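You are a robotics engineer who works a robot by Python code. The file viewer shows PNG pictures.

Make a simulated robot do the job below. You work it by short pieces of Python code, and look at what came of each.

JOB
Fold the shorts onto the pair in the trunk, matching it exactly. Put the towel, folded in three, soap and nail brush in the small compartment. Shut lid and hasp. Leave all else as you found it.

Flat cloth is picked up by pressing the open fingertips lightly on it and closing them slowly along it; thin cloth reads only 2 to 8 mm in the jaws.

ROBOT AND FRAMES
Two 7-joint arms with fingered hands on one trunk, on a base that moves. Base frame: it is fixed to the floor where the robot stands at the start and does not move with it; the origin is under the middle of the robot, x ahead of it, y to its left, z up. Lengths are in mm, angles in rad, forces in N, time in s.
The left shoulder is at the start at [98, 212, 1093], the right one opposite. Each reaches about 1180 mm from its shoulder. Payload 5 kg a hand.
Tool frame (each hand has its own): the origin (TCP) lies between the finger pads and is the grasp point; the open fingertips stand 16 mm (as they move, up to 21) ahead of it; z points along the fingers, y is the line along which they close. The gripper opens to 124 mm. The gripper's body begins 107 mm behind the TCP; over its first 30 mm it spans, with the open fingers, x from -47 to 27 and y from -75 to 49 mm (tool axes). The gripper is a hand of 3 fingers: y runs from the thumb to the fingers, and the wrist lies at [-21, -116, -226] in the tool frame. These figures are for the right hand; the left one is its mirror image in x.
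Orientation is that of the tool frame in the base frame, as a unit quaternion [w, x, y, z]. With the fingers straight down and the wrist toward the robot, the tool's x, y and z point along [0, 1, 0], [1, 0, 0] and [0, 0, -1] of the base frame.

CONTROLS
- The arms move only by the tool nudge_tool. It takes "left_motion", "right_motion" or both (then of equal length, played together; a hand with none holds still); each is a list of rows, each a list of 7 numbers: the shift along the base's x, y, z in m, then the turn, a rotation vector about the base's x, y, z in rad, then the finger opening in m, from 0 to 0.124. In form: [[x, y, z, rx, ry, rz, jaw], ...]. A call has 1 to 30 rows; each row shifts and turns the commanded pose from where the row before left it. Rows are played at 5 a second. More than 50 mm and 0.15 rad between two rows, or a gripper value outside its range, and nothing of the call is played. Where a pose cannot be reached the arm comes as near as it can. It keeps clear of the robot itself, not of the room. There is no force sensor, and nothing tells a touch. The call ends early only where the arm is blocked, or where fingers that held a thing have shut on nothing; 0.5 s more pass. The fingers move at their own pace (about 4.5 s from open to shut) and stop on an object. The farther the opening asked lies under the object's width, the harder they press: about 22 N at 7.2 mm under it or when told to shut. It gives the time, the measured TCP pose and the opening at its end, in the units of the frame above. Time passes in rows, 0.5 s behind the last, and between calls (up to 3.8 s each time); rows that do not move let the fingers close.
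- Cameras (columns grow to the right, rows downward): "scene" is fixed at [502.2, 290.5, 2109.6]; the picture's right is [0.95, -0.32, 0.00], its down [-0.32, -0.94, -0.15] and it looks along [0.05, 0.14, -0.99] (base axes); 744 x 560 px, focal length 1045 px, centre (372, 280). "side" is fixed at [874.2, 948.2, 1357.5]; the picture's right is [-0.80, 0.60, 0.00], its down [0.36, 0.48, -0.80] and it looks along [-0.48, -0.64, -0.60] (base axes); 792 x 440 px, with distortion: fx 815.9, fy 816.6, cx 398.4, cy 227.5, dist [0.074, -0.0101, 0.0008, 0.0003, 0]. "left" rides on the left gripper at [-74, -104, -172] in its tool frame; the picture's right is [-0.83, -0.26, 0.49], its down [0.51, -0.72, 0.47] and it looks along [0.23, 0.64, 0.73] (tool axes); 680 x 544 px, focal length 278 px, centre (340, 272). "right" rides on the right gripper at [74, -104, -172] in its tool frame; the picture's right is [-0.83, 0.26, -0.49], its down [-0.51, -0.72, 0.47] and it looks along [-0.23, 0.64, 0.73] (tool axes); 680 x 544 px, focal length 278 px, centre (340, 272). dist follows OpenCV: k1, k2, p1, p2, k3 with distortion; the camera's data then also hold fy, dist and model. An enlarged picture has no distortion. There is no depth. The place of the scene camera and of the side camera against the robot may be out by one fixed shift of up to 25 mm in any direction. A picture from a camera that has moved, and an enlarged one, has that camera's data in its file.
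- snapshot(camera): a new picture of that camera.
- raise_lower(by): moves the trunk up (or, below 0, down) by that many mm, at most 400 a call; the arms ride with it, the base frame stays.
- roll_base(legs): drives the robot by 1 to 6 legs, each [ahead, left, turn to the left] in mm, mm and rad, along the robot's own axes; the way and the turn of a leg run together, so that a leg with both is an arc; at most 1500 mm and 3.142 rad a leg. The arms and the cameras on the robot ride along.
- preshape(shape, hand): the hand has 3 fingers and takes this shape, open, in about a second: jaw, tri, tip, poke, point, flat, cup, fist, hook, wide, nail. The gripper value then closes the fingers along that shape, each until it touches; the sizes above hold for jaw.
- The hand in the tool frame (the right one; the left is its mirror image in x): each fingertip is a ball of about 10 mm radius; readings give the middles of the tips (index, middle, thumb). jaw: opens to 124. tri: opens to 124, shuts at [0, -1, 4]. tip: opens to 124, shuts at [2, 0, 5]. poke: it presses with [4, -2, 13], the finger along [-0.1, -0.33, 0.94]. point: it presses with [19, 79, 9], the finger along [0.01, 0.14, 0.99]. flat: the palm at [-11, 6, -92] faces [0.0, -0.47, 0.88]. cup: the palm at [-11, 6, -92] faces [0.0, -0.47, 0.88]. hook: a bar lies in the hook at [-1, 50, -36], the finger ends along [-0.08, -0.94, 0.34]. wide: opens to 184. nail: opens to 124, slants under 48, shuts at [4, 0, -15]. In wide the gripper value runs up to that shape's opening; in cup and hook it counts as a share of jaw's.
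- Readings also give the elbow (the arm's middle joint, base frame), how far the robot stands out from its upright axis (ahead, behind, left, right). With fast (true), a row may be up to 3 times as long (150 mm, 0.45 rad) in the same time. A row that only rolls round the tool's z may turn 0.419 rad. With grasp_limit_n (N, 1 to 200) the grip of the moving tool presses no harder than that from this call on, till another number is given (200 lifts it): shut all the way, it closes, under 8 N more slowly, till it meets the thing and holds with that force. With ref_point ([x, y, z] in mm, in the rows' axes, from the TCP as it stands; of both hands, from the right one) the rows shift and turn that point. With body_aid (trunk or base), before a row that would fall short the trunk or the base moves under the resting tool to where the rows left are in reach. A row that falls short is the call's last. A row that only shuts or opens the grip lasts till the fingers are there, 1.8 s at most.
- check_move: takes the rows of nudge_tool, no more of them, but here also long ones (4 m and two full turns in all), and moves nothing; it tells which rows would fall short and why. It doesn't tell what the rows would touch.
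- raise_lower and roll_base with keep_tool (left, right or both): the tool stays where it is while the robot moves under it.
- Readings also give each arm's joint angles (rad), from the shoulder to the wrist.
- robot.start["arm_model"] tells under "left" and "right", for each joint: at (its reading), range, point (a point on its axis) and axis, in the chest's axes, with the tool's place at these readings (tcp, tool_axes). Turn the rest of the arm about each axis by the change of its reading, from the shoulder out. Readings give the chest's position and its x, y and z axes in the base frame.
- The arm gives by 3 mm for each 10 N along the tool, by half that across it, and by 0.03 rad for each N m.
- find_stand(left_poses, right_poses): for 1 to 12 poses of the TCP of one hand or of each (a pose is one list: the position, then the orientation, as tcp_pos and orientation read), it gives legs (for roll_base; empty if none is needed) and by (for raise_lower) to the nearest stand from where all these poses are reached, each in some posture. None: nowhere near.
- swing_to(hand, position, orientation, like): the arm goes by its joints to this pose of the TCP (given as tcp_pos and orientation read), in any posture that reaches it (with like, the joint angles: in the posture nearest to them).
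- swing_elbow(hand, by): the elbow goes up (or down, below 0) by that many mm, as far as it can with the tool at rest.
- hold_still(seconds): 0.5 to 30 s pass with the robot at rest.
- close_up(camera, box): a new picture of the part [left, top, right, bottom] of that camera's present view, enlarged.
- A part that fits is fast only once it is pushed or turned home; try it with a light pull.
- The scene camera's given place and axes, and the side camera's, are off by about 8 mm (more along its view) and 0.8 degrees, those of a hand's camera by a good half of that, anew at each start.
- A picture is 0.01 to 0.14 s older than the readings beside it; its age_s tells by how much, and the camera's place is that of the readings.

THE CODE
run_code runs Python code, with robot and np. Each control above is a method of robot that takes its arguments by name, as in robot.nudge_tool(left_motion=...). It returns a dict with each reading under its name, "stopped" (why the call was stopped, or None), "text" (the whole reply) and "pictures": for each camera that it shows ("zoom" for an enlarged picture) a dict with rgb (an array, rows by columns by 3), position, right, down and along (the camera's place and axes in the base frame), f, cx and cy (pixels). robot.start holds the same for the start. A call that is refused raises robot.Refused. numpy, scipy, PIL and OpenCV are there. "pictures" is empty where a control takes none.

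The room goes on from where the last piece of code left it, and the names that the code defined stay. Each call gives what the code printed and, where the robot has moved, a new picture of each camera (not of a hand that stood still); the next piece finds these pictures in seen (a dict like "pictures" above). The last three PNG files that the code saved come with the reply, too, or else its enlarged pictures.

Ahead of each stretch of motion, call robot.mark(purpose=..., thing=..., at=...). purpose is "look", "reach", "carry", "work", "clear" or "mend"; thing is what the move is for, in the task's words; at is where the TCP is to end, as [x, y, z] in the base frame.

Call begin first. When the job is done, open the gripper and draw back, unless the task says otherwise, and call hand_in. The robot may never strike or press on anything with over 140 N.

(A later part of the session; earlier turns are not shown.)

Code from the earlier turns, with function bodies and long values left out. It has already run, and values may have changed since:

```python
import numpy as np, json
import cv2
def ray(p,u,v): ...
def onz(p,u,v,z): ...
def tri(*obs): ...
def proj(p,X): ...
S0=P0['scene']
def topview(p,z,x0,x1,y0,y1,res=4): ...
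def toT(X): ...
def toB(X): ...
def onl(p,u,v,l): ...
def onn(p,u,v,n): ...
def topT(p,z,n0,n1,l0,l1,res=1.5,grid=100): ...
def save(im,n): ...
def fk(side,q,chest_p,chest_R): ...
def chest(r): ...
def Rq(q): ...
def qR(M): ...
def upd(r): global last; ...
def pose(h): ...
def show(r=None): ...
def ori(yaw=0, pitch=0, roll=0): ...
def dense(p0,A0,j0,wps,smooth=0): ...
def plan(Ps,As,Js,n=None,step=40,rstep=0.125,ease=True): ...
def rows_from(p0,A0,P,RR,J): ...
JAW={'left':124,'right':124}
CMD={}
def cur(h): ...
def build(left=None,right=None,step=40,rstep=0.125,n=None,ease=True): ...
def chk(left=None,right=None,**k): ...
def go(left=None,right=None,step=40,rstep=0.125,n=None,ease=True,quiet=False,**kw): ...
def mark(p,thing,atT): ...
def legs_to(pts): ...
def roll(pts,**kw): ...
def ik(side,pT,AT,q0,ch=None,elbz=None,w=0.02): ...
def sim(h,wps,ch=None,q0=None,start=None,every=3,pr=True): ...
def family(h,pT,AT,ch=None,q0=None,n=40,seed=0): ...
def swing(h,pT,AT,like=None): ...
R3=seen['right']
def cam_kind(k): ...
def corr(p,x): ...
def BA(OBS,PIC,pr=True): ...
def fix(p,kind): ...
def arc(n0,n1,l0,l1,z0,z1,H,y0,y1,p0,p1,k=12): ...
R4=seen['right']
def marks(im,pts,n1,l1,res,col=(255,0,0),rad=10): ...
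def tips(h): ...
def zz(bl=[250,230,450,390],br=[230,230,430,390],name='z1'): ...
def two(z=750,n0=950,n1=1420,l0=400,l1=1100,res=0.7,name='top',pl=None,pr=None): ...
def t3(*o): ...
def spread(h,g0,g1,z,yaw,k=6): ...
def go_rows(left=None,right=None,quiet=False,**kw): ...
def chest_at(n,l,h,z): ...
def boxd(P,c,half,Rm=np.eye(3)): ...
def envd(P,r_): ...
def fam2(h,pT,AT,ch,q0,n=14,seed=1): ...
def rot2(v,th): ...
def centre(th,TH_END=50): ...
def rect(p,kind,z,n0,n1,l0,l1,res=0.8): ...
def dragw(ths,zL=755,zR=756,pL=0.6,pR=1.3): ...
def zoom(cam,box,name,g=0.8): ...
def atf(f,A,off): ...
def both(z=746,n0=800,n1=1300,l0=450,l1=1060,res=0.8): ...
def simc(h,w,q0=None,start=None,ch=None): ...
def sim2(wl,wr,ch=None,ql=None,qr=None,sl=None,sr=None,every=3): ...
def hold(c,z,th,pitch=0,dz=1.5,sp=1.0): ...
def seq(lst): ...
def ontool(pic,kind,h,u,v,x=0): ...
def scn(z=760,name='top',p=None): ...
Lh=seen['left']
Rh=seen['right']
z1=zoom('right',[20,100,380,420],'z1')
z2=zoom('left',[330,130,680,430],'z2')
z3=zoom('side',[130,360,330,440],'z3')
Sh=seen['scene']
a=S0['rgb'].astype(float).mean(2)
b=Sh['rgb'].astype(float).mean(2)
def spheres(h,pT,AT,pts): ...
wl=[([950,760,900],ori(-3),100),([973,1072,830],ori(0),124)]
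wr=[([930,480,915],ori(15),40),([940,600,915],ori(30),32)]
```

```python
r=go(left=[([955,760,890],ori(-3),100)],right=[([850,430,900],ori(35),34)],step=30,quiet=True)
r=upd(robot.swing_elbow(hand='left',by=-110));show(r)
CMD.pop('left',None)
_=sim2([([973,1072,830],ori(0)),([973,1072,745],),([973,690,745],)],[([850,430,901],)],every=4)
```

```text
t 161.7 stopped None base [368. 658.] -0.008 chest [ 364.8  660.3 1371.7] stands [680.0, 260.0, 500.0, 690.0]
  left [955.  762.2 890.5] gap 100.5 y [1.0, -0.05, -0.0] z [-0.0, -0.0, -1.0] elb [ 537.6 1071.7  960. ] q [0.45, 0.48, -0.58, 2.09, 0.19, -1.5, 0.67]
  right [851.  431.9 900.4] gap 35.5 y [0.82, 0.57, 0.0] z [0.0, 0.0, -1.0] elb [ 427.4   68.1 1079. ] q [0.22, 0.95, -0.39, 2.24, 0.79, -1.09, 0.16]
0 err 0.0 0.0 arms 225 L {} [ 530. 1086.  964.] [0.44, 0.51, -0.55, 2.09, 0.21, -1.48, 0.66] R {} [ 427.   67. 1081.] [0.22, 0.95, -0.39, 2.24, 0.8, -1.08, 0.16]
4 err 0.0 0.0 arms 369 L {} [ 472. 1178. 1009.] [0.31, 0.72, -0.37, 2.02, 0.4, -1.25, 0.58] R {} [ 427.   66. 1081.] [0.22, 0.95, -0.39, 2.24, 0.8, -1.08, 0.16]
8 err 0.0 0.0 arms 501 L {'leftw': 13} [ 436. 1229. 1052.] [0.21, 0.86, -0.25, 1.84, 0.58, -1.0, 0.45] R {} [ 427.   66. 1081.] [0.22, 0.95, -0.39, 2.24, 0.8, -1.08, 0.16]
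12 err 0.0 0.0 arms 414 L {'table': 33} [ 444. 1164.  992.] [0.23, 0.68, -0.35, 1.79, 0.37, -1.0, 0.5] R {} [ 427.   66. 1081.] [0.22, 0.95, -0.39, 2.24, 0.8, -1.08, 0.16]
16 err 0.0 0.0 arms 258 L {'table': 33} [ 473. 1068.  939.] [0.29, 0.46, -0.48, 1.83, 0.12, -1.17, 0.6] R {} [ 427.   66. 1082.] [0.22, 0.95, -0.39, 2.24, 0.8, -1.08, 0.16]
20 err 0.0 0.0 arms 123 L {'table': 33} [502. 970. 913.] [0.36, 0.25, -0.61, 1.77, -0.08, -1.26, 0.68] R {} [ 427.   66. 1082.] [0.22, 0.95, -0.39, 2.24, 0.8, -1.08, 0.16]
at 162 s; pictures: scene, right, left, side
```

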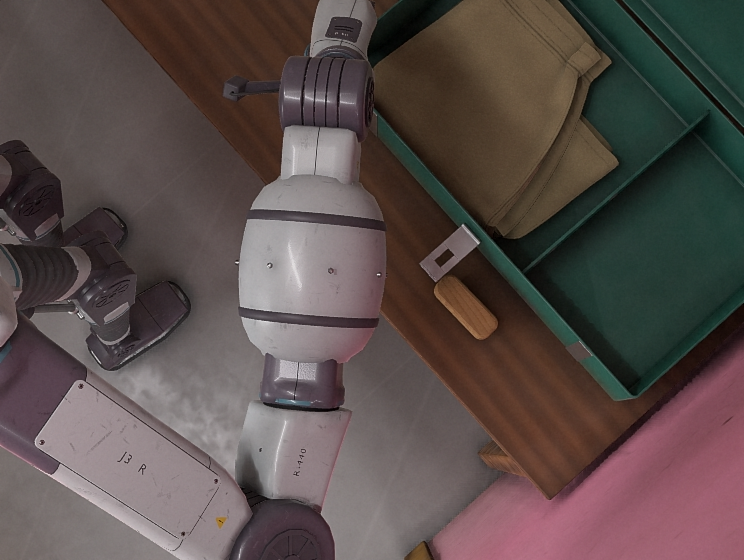

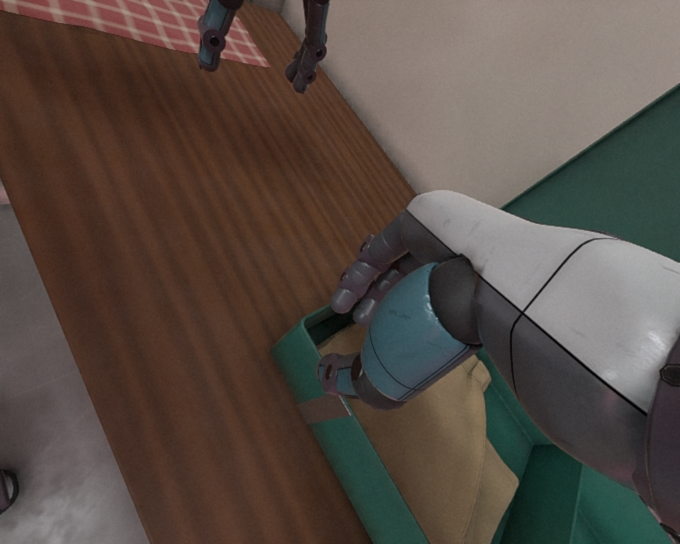

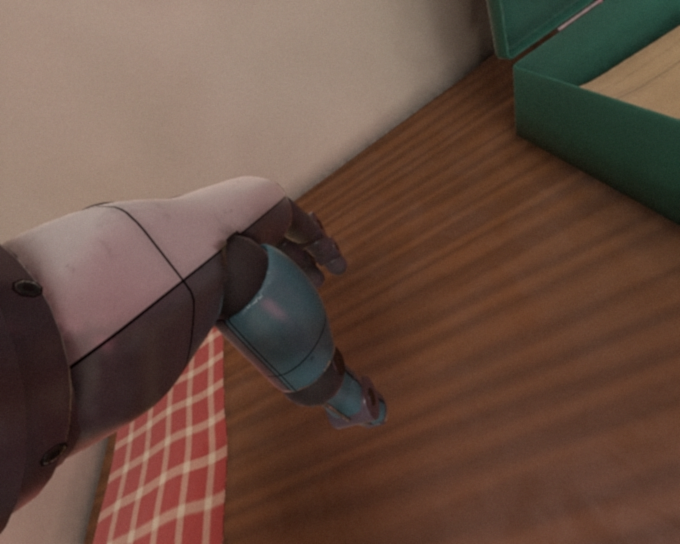

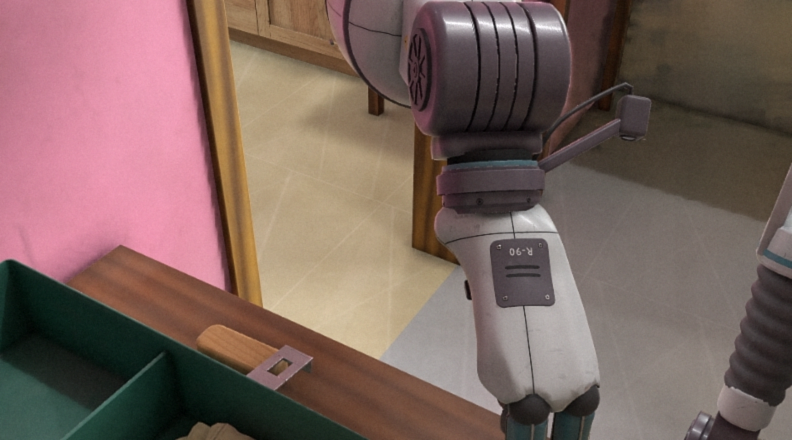

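```python
r=upd(robot.swing_elbow(hand='left',by=-35));show(r);CMD.pop('left',None)
r=upd(robot.preshape(shape='wide',hand='left'));print(r['left_fingertips'],r['left_finger_gap']);JAW['left']=184
wl=[([970,1066,800],ori(0),184)]
_=sim2(wl,[([850,430,901],)],every=4)
```

```text
t 162.8 stopped None base [368. 658.] -0.006 chest [ 364.8  660.4 1371.7] stands [680.0, 260.0, 450.0, 690.0]
  left [955.4 762.1 889.5] gap 100.5 y [1.0, -0.05, -0.0] z [-0.0, -0.0, -1.0] elb [ 511.  1020.1  930.1] q [0.38, 0.35, -0.45, 2.08, 0.12, -1.52, 0.52]
  right [850.8 432.4 899.9] gap 35.5 y [0.82, 0.57, 0.0] z [0.0, 0.0, -1.0] elb [ 427.4   68.1 1079. ] q [0.22, 0.95, -0.39, 2.24, 0.79, -1.09, 0.16]
[[-9.1, 98.8, -18.3], [15.0, 96.9, -14.9], [1.5, -102.6, -18.4]] 175.7
0 err 0.0 0.0 arms 224 L {} [ 504. 1032.  932.] [0.36, 0.37, -0.42, 2.08, 0.14, -1.5, 0.51] R {} [ 427.   66. 1081.] [0.22, 0.95, -0.39, 2.24, 0.8, -1.08, 0.16]
4 err 0.0 0.0 arms 366 L {} [ 449. 1119.  962.] [0.23, 0.56, -0.23, 2.0, 0.34, -1.28, 0.41] R {} [ 427.   66. 1081.] [0.22, 0.95, -0.39, 2.24, 0.8, -1.08, 0.16]
8 err 0.0 0.0 arms 495 L {} [ 420. 1173.  996.] [0.16, 0.69, -0.1, 1.83, 0.52, -1.07, 0.28] R {} [ 427.   66. 1081.] [0.22, 0.95, -0.39, 2.24, 0.8, -1.09, 0.16]
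at 164 s; pictures: scene, left, side
```

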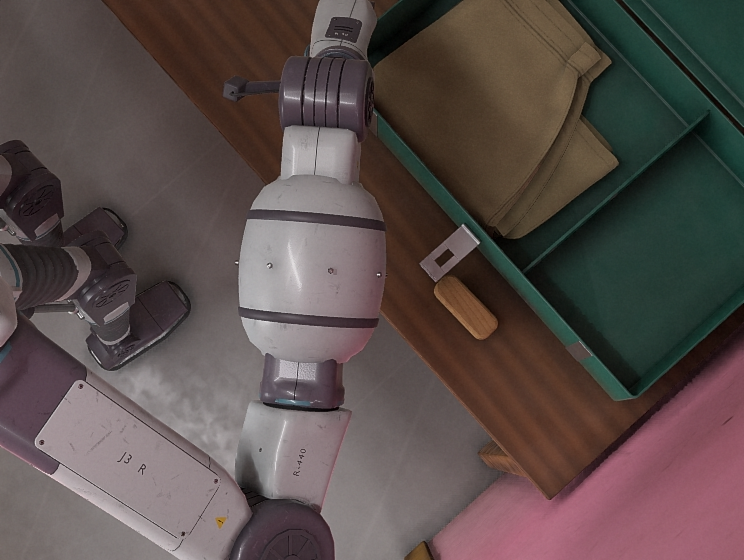

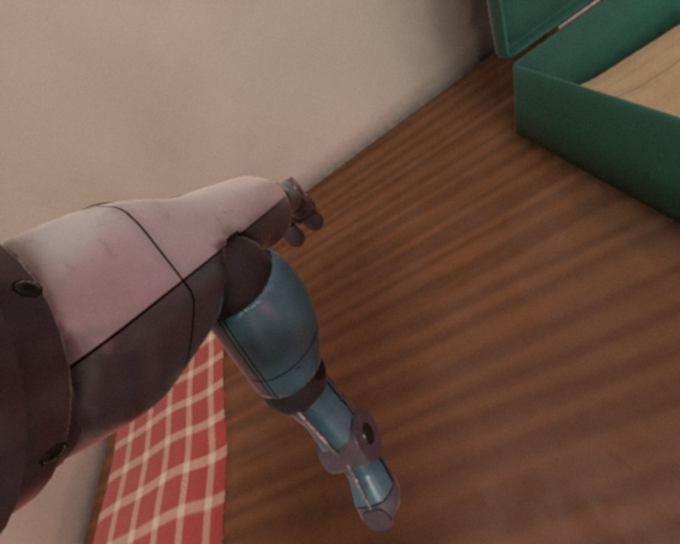

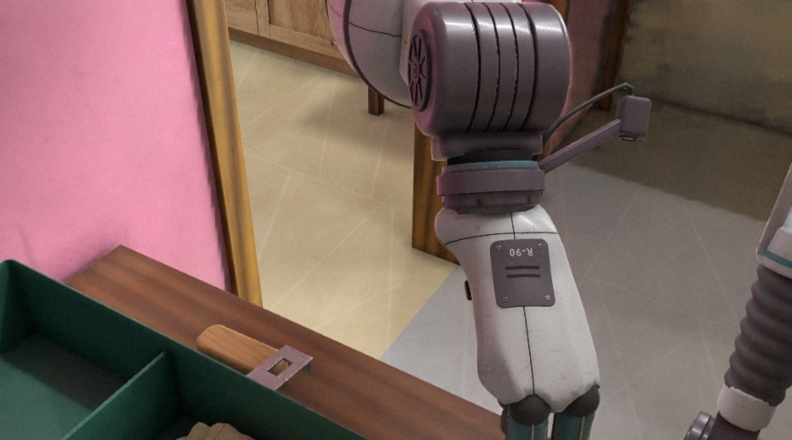

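```python
mark('reach','towel',[972,1058,735])
r=go(left=[([968,1000,830],ori(0,1),176),([972,1058,790],ori(0,1),176),([972,1058,760],)],step=30)
print(r['left_fingertips'],tips('left'))
Lb=robot.snapshot(camera='left')['pictures']['left']
save(marks(rect(Lb,'L',740,720,1220,900,1350,0.7),tips('left'),1220,1350,0.7),'top')
```

```text
t 166.9 stopped None base [368. 658.] -0.006 chest [ 364.6  659.8 1371.8] stands [720.0, 260.0, 580.0, 690.0]
  left [ 970.8 1058.8  760.4] gap 175.7 y [1.0, 0.0, 0.02] z [0.02, -0.0, -1.0] elb [ 414.5 1157.3  983.9] q [0.15, 0.65, -0.12, 1.77, 0.48, -0.99, 0.27]
  right [850.9 431.9 900.3] gap 35.5 y [0.82, 0.57, 0.0] z [0.0, 0.0, -1.0] elb [ 427.4   68.1 1079. ] q [0.22, 0.95, -0.39, 2.24, 0.79, -1.09, 0.16]
[[-8.5, 96.6, -15.4], [16.5, 98.0, -13.9], [-0.2, -99.0, -16.7]] [array([1067.1, 1050.4,  777.5]), array([1068.5, 1075.4,  776. ]), array([ 871.5, 1058.5,  775.4])]
at 167 s; pictures: scene, left, side, top.png
```

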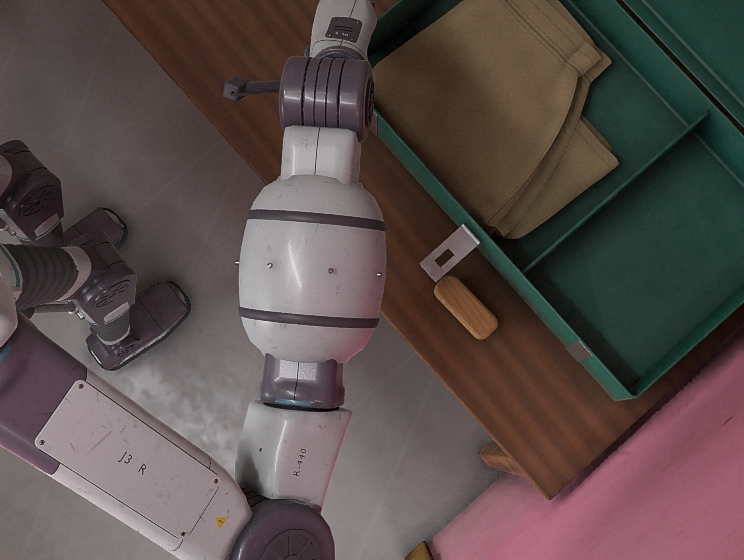

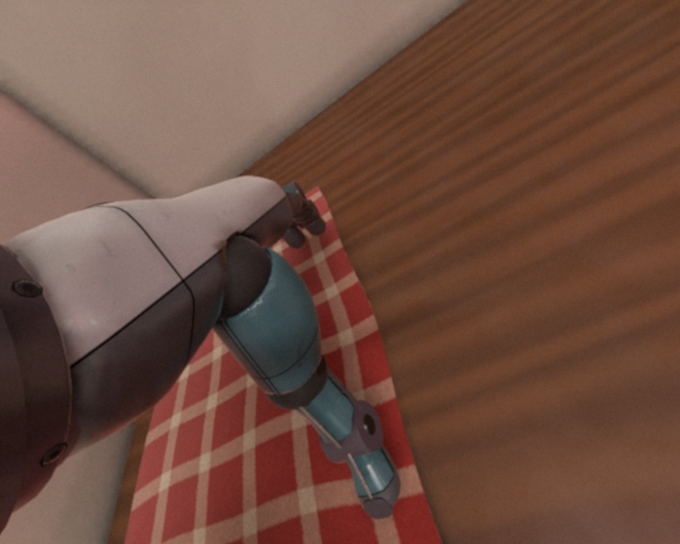

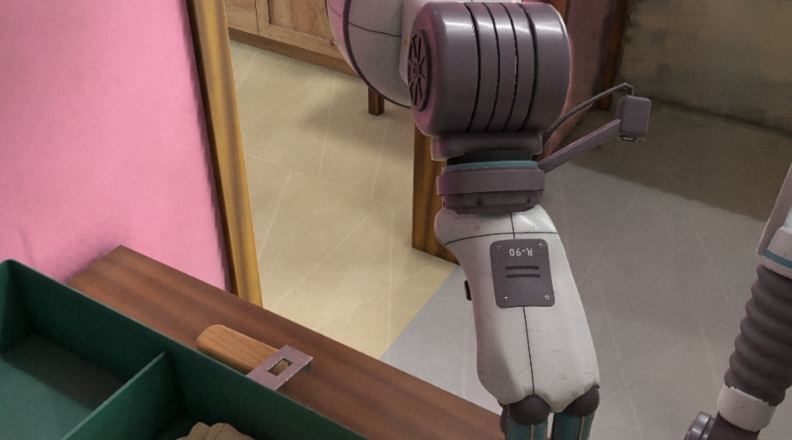

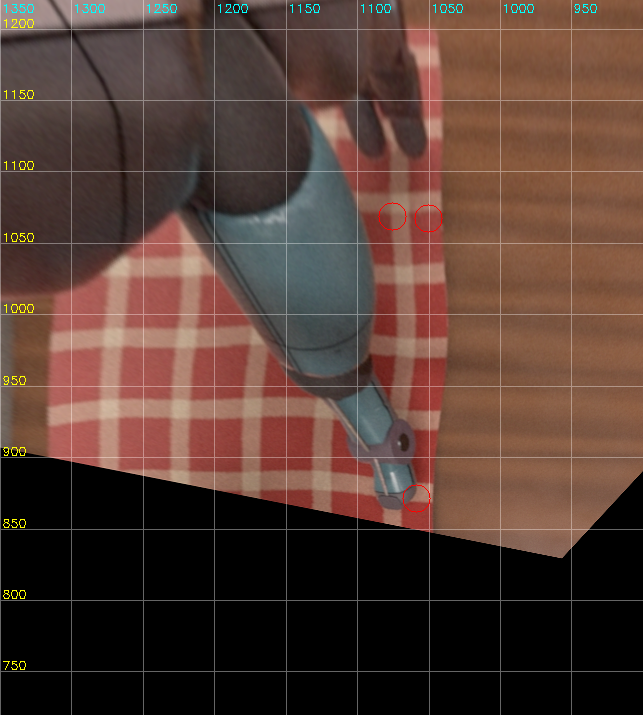

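```python
r=go(left=[([973,1063,740],ori(0,0.8)),([973,1063,729],)],step=12,quiet=True);print(pose('left')[0],tips('left'))
mark('carry','towel',[973,690,729])
if pose('left')[0][2]-729>2.0:
    r=go(left=[([973,983,729],)],step=12);print(tips('left'))
Lb=robot.snapshot(camera='left')['pictures']['left'];Rb=robot.snapshot(camera='right')['pictures']['right']
save(np.hstack([rect(Lb,'L',740,720,1220,900,1350,0.7),rect(Rb,'R',740,720,1220,900,1350,0.7)]),'top')
```

```text
[ 972.5 1063.8  731.9] [array([1069. , 1055.1,  747.9]), array([1070.5, 1080.1,  746.4]), array([ 871.8, 1063.4,  748.6])]
t 170.1 stopped None base [368. 658.] -0.006 chest [ 363.9  659.9 1371.9] stands [720.0, 260.0, 540.0, 690.0]
  left [972.5 984.7 732.2] gap 176.6 y [1.0, -0.0, 0.0] z [0.0, 0.0, -1.0] elb [ 425.4 1109.1  953.9] q [0.18, 0.54, -0.2, 1.77, 0.34, -1.03, 0.32]
  right [850.2 431.4 900. ] gap 35.5 y [0.82, 0.57, 0.0] z [0.0, 0.0, -1.0] elb [ 427.5   68.1 1080.2] q [0.22, 0.95, -0.39, 2.24, 0.79, -1.09, 0.16]
[array([1069. ,  975.9,  747.9]), array([1070.5, 1000.9,  746.5]), array([873.3, 985.5, 748.9])]
at 170 s; pictures: scene, left, side, top.png
```

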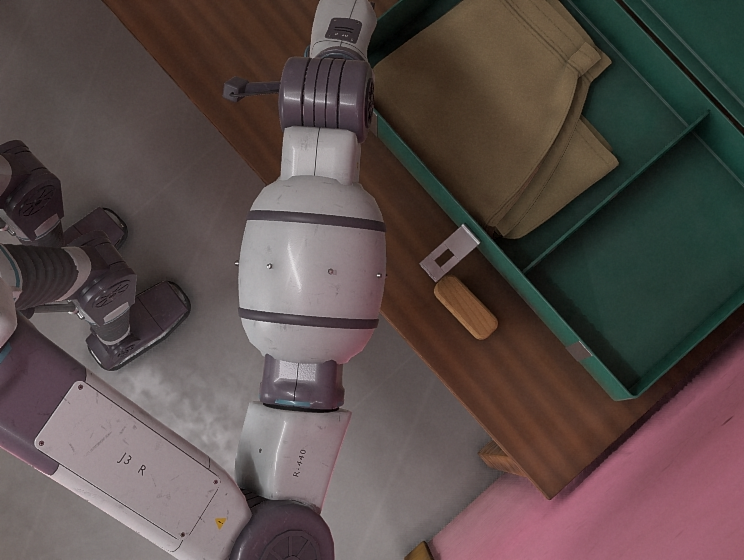

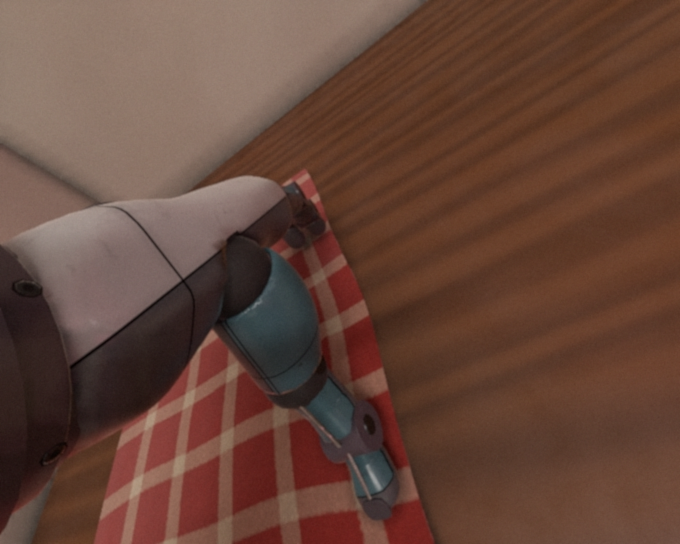

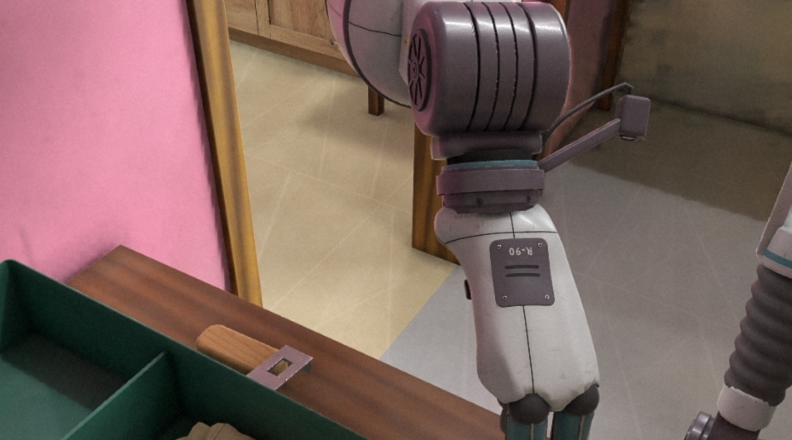

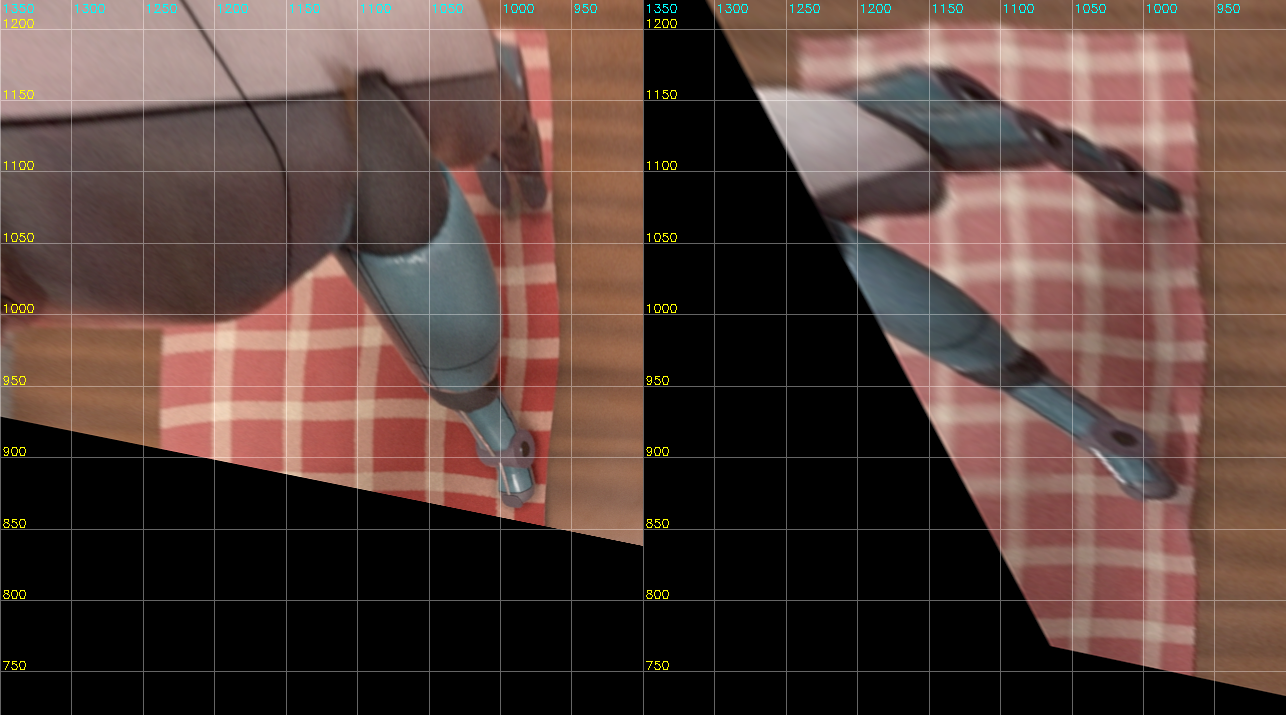

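```python
mark('carry','towel',[1000,640,728])
r=go(left=[([987,810,728],)],step=18,quiet=True);g=pose('left')[0][2]-728;print('give',g)
if g>2.2:
    r=go(left=[([1000,640,728],)],step=18)
Lb=robot.snapshot(camera='left')['pictures']['left'];Rb=robot.snapshot(camera='right')['pictures']['right']
save(np.hstack([rect(Lb,'L',740,720,1280,560,1000,0.7),rect(Rb,'R',740,720,1280,560,1000,0.7)]),'top')
```

```text
give 4.7000000000000455
t 175.4 stopped None base [368. 658.] -0.006 chest [ 363.8  660.  1371.6] stands [750.0, 260.0, 380.0, 690.0]
  left [999.1 641.3 732.7] gap 177.0 y [1.0, -0.01, 0.0] z [0.0, 0.0, -1.0] elb [546.7 948.2 922.9] q [0.46, 0.21, -0.71, 1.65, -0.09, -1.24, 0.76]
  right [849.9 431.5 900.2] gap 35.5 y [0.82, 0.57, 0.0] z [0.0, 0.0, -1.0] elb [ 427.5   68.1 1078.8] q [0.22, 0.95, -0.39, 2.24, 0.79, -1.09, 0.16]
at 175 s; pictures: scene, left, side, top.png
```

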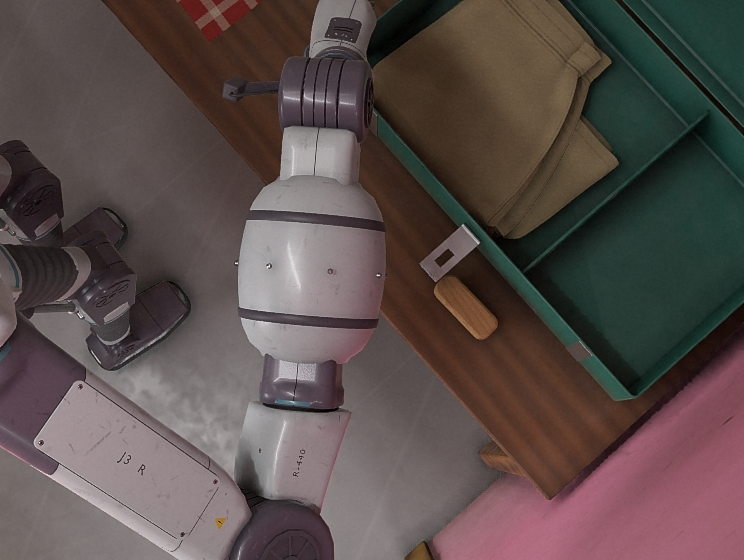

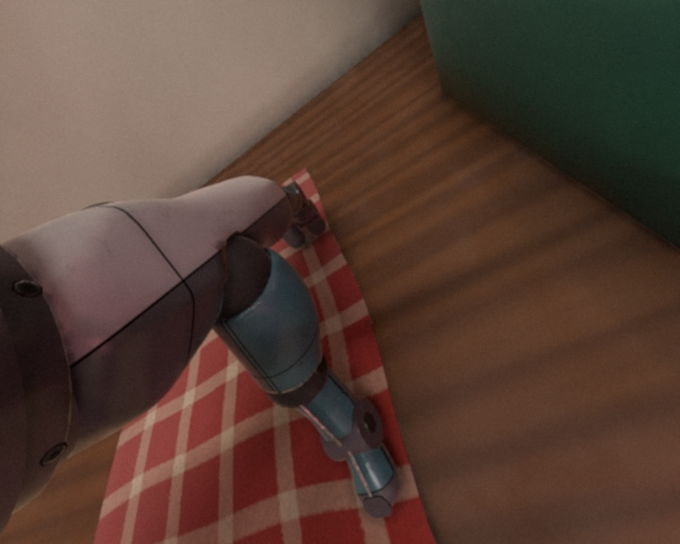

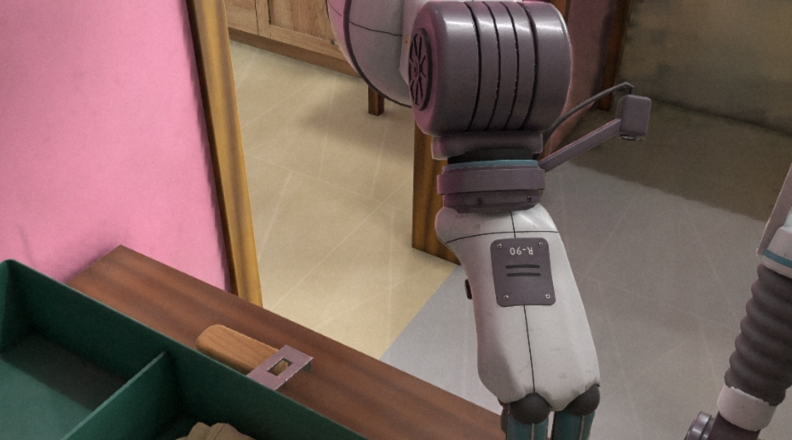

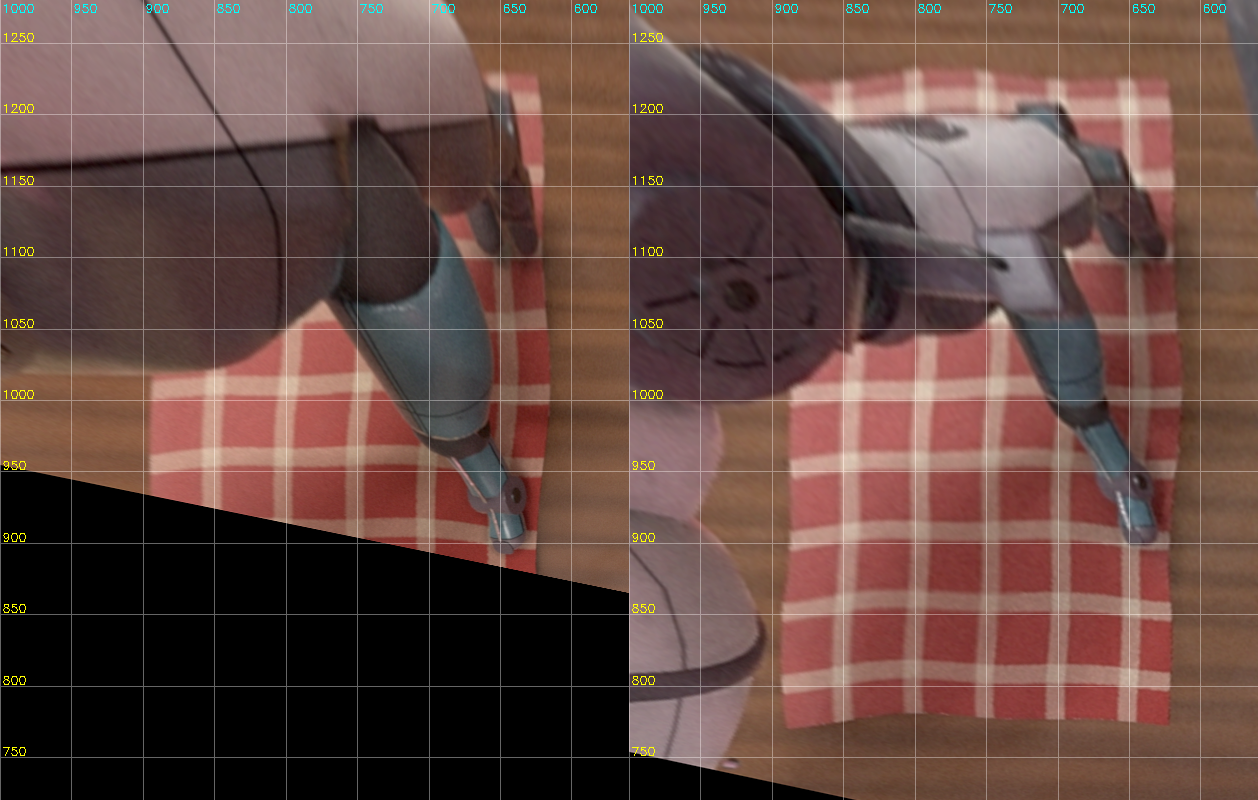

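```python
mark('reach','towel',[797,645,752])
r=go(left=[([1000,642,760],),([960,720,830],ori(-2,0))],step=30,quiet=True)
r=upd(robot.preshape(shape='jaw',hand='left'));JAW['left']=124
wl=[([830,850,825],ori(-4,0.5),29),([797,868,775],ori(-4,0.5),29)]
wr=[([815,560,880],ori(15,0.5),29),([800,640,800],ori(4,0.5),29),([799,644,775],)]
_=sim2(wl,wr,every=3)
r=go(left=wl,right=wr,n=18)
Lb,Rb=both(z=739,n0=700,n1=1000,l0=560,l1=960,res=0.5)
print(tips('left'),tips('right'))
```

```text
0 err 0.0 0.0 arms 152 L {} [ 511. 1039.  936.] [0.38, 0.4, -0.61, 2.0, 0.07, -1.41, 0.68] R {} [ 426.   82. 1061.] [0.21, 0.9, -0.41, 2.27, 0.7, -1.13, 0.23]
3 err 0.0 0.0 arms 112 L {} [ 431. 1120.  960.] [0.2, 0.58, -0.52, 2.18, 0.12, -1.34, 0.69] R {} [421. 206. 956.] [0.19, 0.57, -0.57, 2.35, 0.18, -1.43, 0.55]
6 err 0.0 0.0 arms 42 L {} [ 350. 1176.  999.] [-0.02, 0.72, -0.45, 2.24, 0.11, -1.16, 0.73] R {} [387. 300. 912.] [0.12, 0.36, -0.71, 2.18, -0.19, -1.4, 0.72]
7 err 0.0 0.0 arms 43 L {} [ 339. 1179. 1003.] [-0.05, 0.73, -0.44, 2.22, 0.09, -1.13, 0.74] R {} [382. 302. 911.] [0.11, 0.36, -0.72, 2.15, -0.2, -1.36, 0.74]
t 182.7 stopped None base [368. 658.] -0.006 chest [ 365.5  660.2 1371.1] stands [500.0, 260.0, 610.0, 440.0]
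  left [795.7 868.3 775.2] gap 26.6 y [1.0, -0.07, 0.01] z [0.01, 0.0, -1.0] elb [ 337.7 1181.4 1003.9] q [-0.05, 0.74, -0.44, 2.23, 0.09, -1.12, 0.75]
  right [799.7 645.9 774.4] gap 31.0 y [1.0, 0.07, 0.01] z [0.01, -0.0, -1.0] elb [385.  301.7 911.1] q [0.12, 0.36, -0.73, 2.14, -0.21, -1.36, 0.74]
[array([819.2, 858.1, 770. ]), array([821.5, 881.9, 770.5]), array([770.3, 869.7, 771.3])] [array([822.8, 656.8, 769.6]), array([824.7, 632.7, 769.7]), array([774.5, 644. , 770.7])]
at 183 s; pictures: scene, right, left, side, top.png
```

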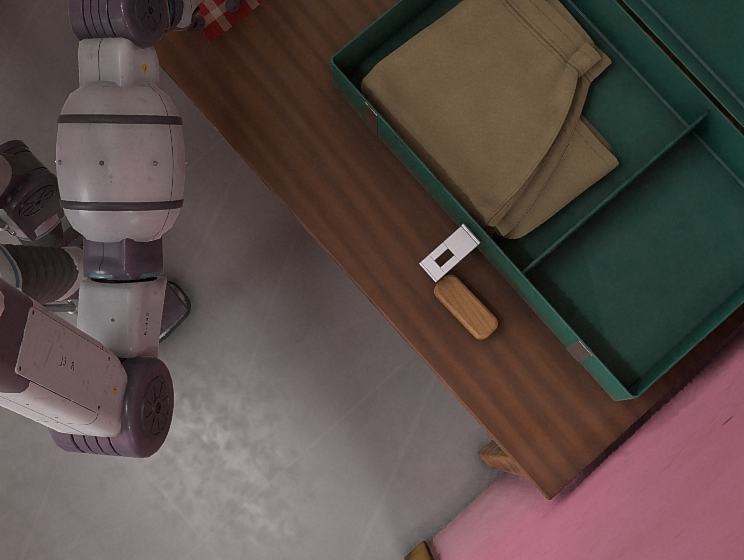

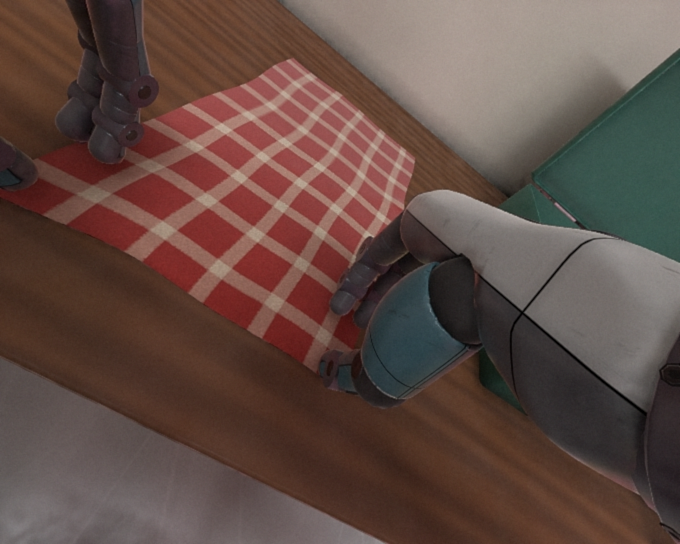

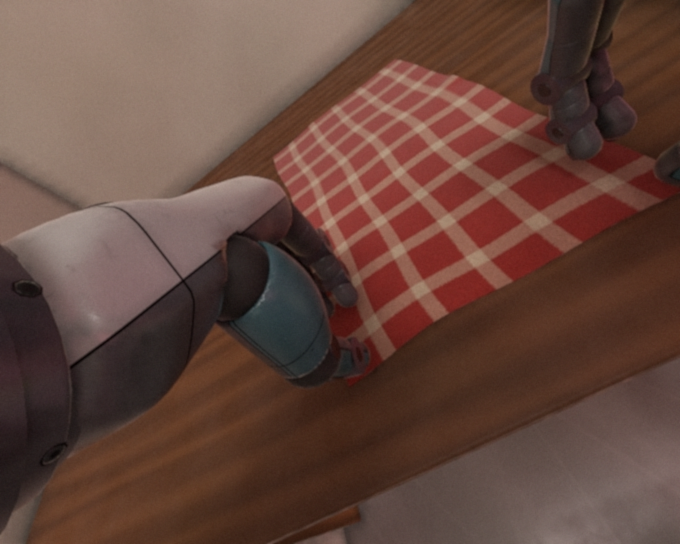

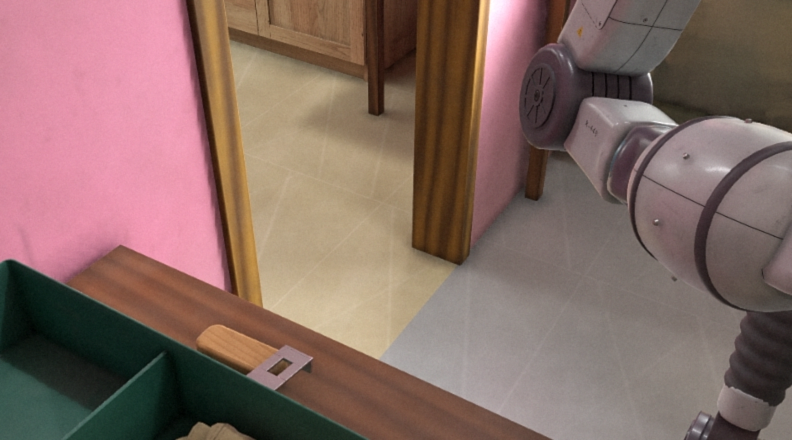

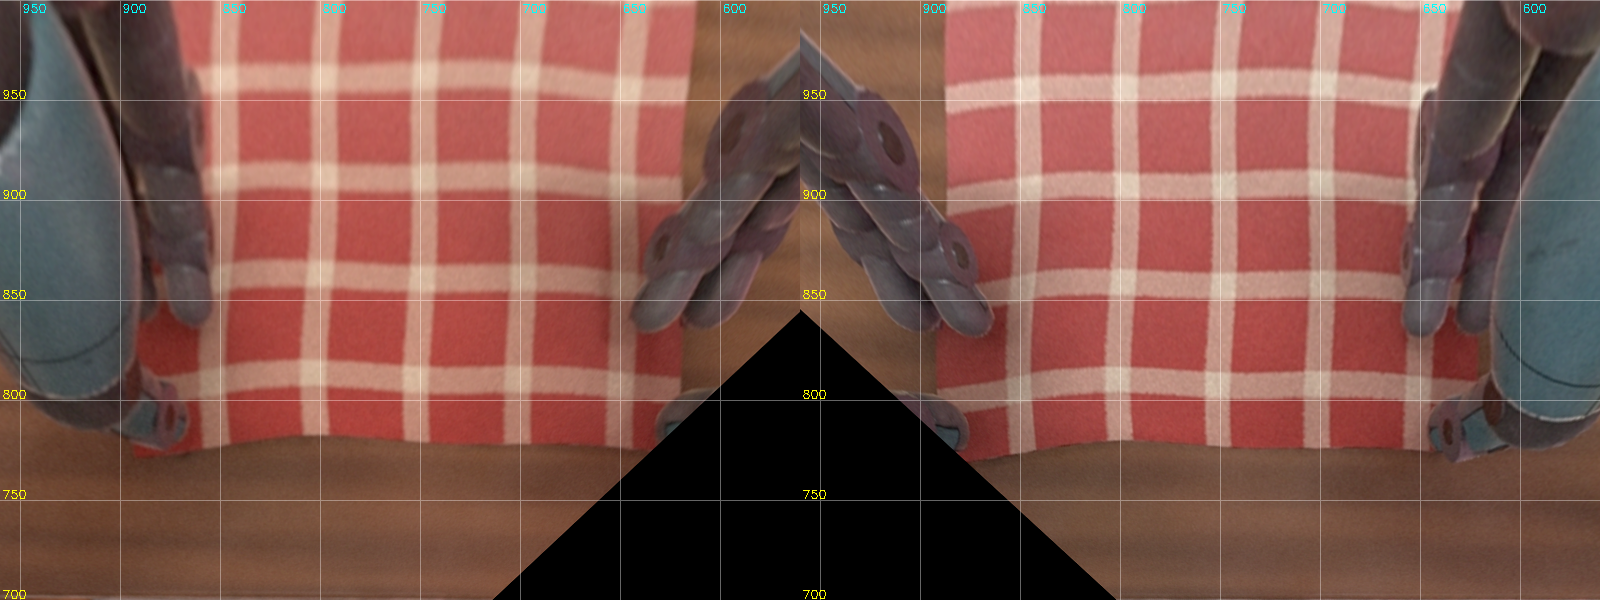

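```python
r=go(left=[([799,868,760],),([799,868,750],)],right=[([800,644,760],),([800,644,751.5],)],step=12,quiet=True)
print(pose('left')[0],pose('right')[0])
mark('work','towel',[812,644,780])
gs=[25,21,17,13,9,0,0]
r=go_rows(left=[([799+min(i+1,6)*1.5,868,750],None,g) for i,g in enumerate(gs)],right=[([800+min(i+1,6)*1.5,644,751.5],None,g) for i,g in enumerate(gs)])
r=go(left=[([813,868,780],)],right=[([814,644,781],)],n=3)
z1=zoom('right',[0,60,300,300],'z1');z2=zoom('left',[440,40,680,232],'z2')
```

```text
[796.9 867.6 754.3] [800.9 645.2 755. ]
t 185.9 stopped None base [368. 658.] -0.006 chest [ 364.4  659.6 1371. ] stands [500.0, 260.0, 600.0, 440.0]
  left [805.5 867.  752. ] gap 8.8 y [1.0, -0.07, 0.01] z [0.01, -0.0, -1.0] elb [ 341.1 1171.2  995.9] q [-0.04, 0.71, -0.46, 2.17, 0.08, -1.08, 0.74]
  right [809.3 645.8 754.3] gap 5.8 y [1.0, 0.07, 0.01] z [0.01, 0.0, -1.0] elb [385.8 303.8 910.1] q [0.12, 0.36, -0.72, 2.09, -0.21, -1.31, 0.74]
t 187.0 stopped None base [368. 658.] -0.006 chest [ 365.3  660.1 1371.6] stands [500.0, 260.0, 610.0, 440.0]
  left [811.8 868.8 779.6] gap 4.6 y [1.0, -0.07, 0.01] z [0.01, 0.0, -1.0] elb [ 351.9 1179.5 1002. ] q [-0.02, 0.73, -0.45, 2.21, 0.11, -1.13, 0.74]
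  right [814.9 646.2 780.8] gap 2.2 y [1.0, 0.07, 0.01] z [0.01, -0.0, -1.0] elb [395.9 306.9 909.8] q [0.14, 0.35, -0.71, 2.13, -0.18, -1.37, 0.72]
at 187 s; pictures: scene, right, left, side, z1.png, z2.png
```

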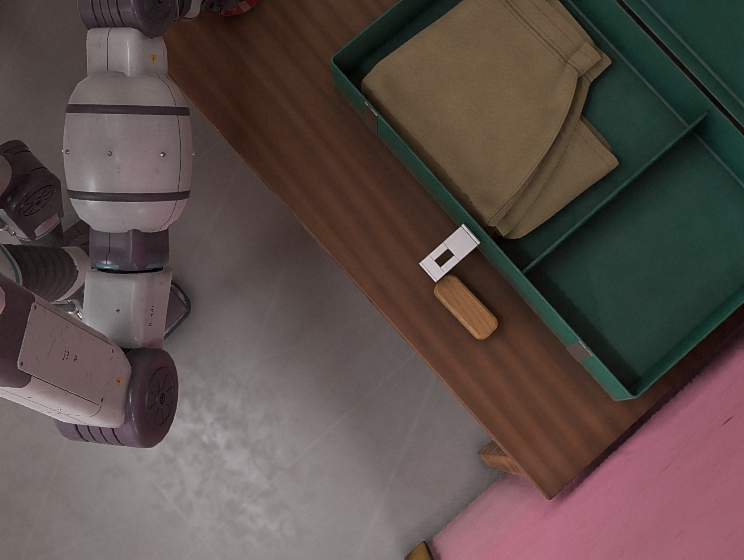

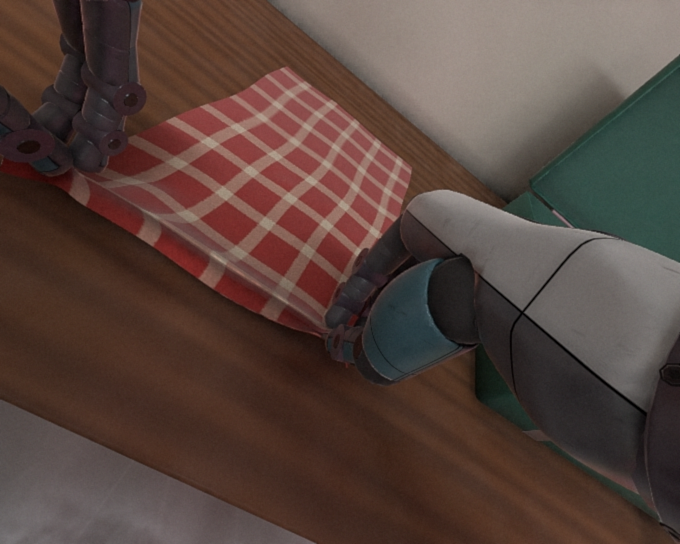

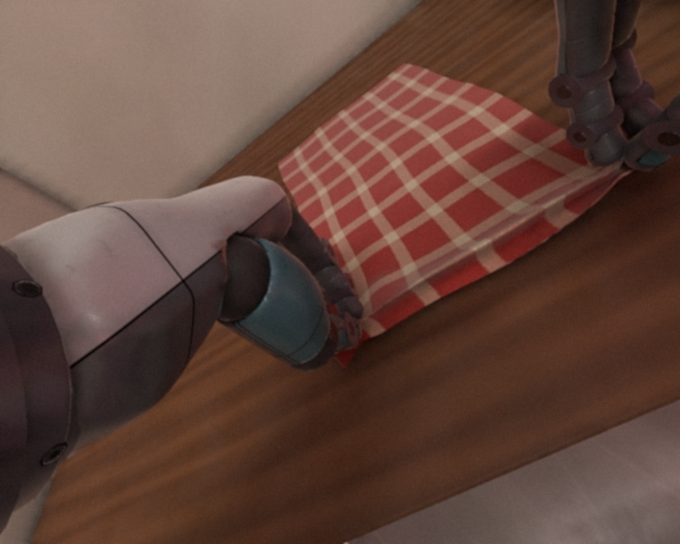

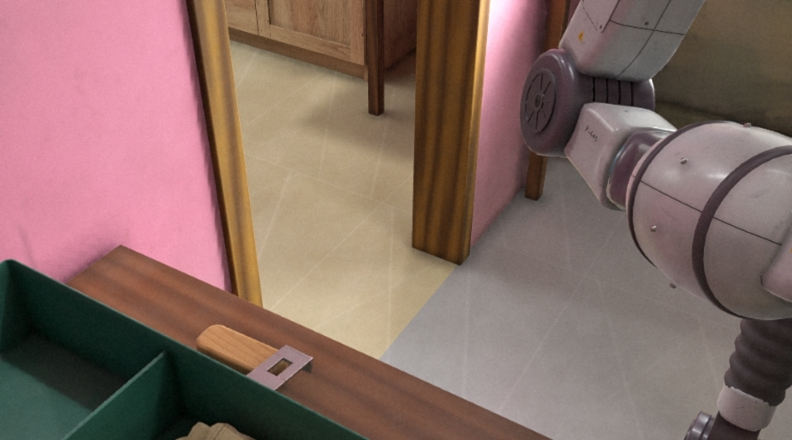

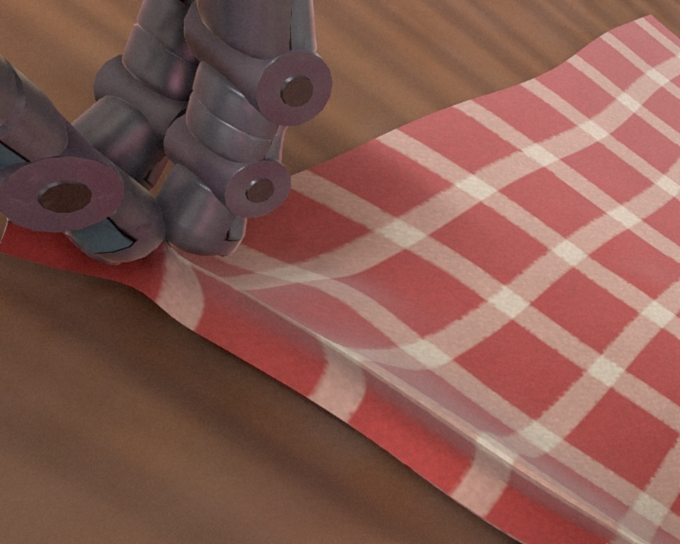

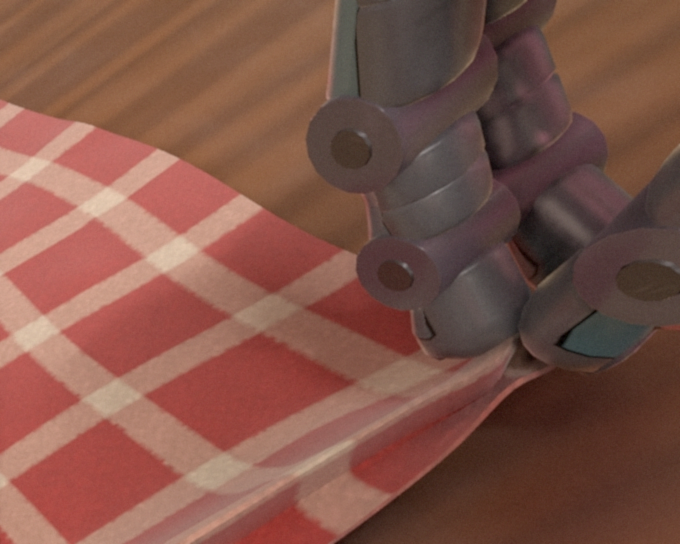

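```python
aL=arc(813,1038,868,866,780,764,62,-4,-2,0.5,0.5)
aR=arc(814,1038,644,642,781,765,62,4,2,0.5,0.5)
mark('work','towel',aR[-1][0])
r=go(left=aL,right=aR,step=20)
Lb,Rb=both(z=742,n0=850,n1=1270,l0=560,l1=960,res=0.5)
```

```text
t 191.2 stopped None base [368. 658.] -0.006 chest [ 364.7  660.1 1372. ] stands [730.0, 260.0, 530.0, 380.0]
  left [1036.9  866.8  764.4] gap 2.2 y [1.0, -0.04, 0.01] z [0.01, -0.0, -1.0] elb [ 528.6 1098.8  971. ] q [0.44, 0.53, -0.52, 1.72, 0.27, -1.11, 0.56]
  right [1039.3  642.8  765.3] gap 2.2 y [1.0, 0.04, 0.01] z [0.01, -0.0, -1.0] elb [560.3 367.9 930.1] q [0.49, 0.21, -0.63, 1.64, -0.01, -1.24, 0.62]
at 191 s; pictures: scene, right, left, side, top.png
```

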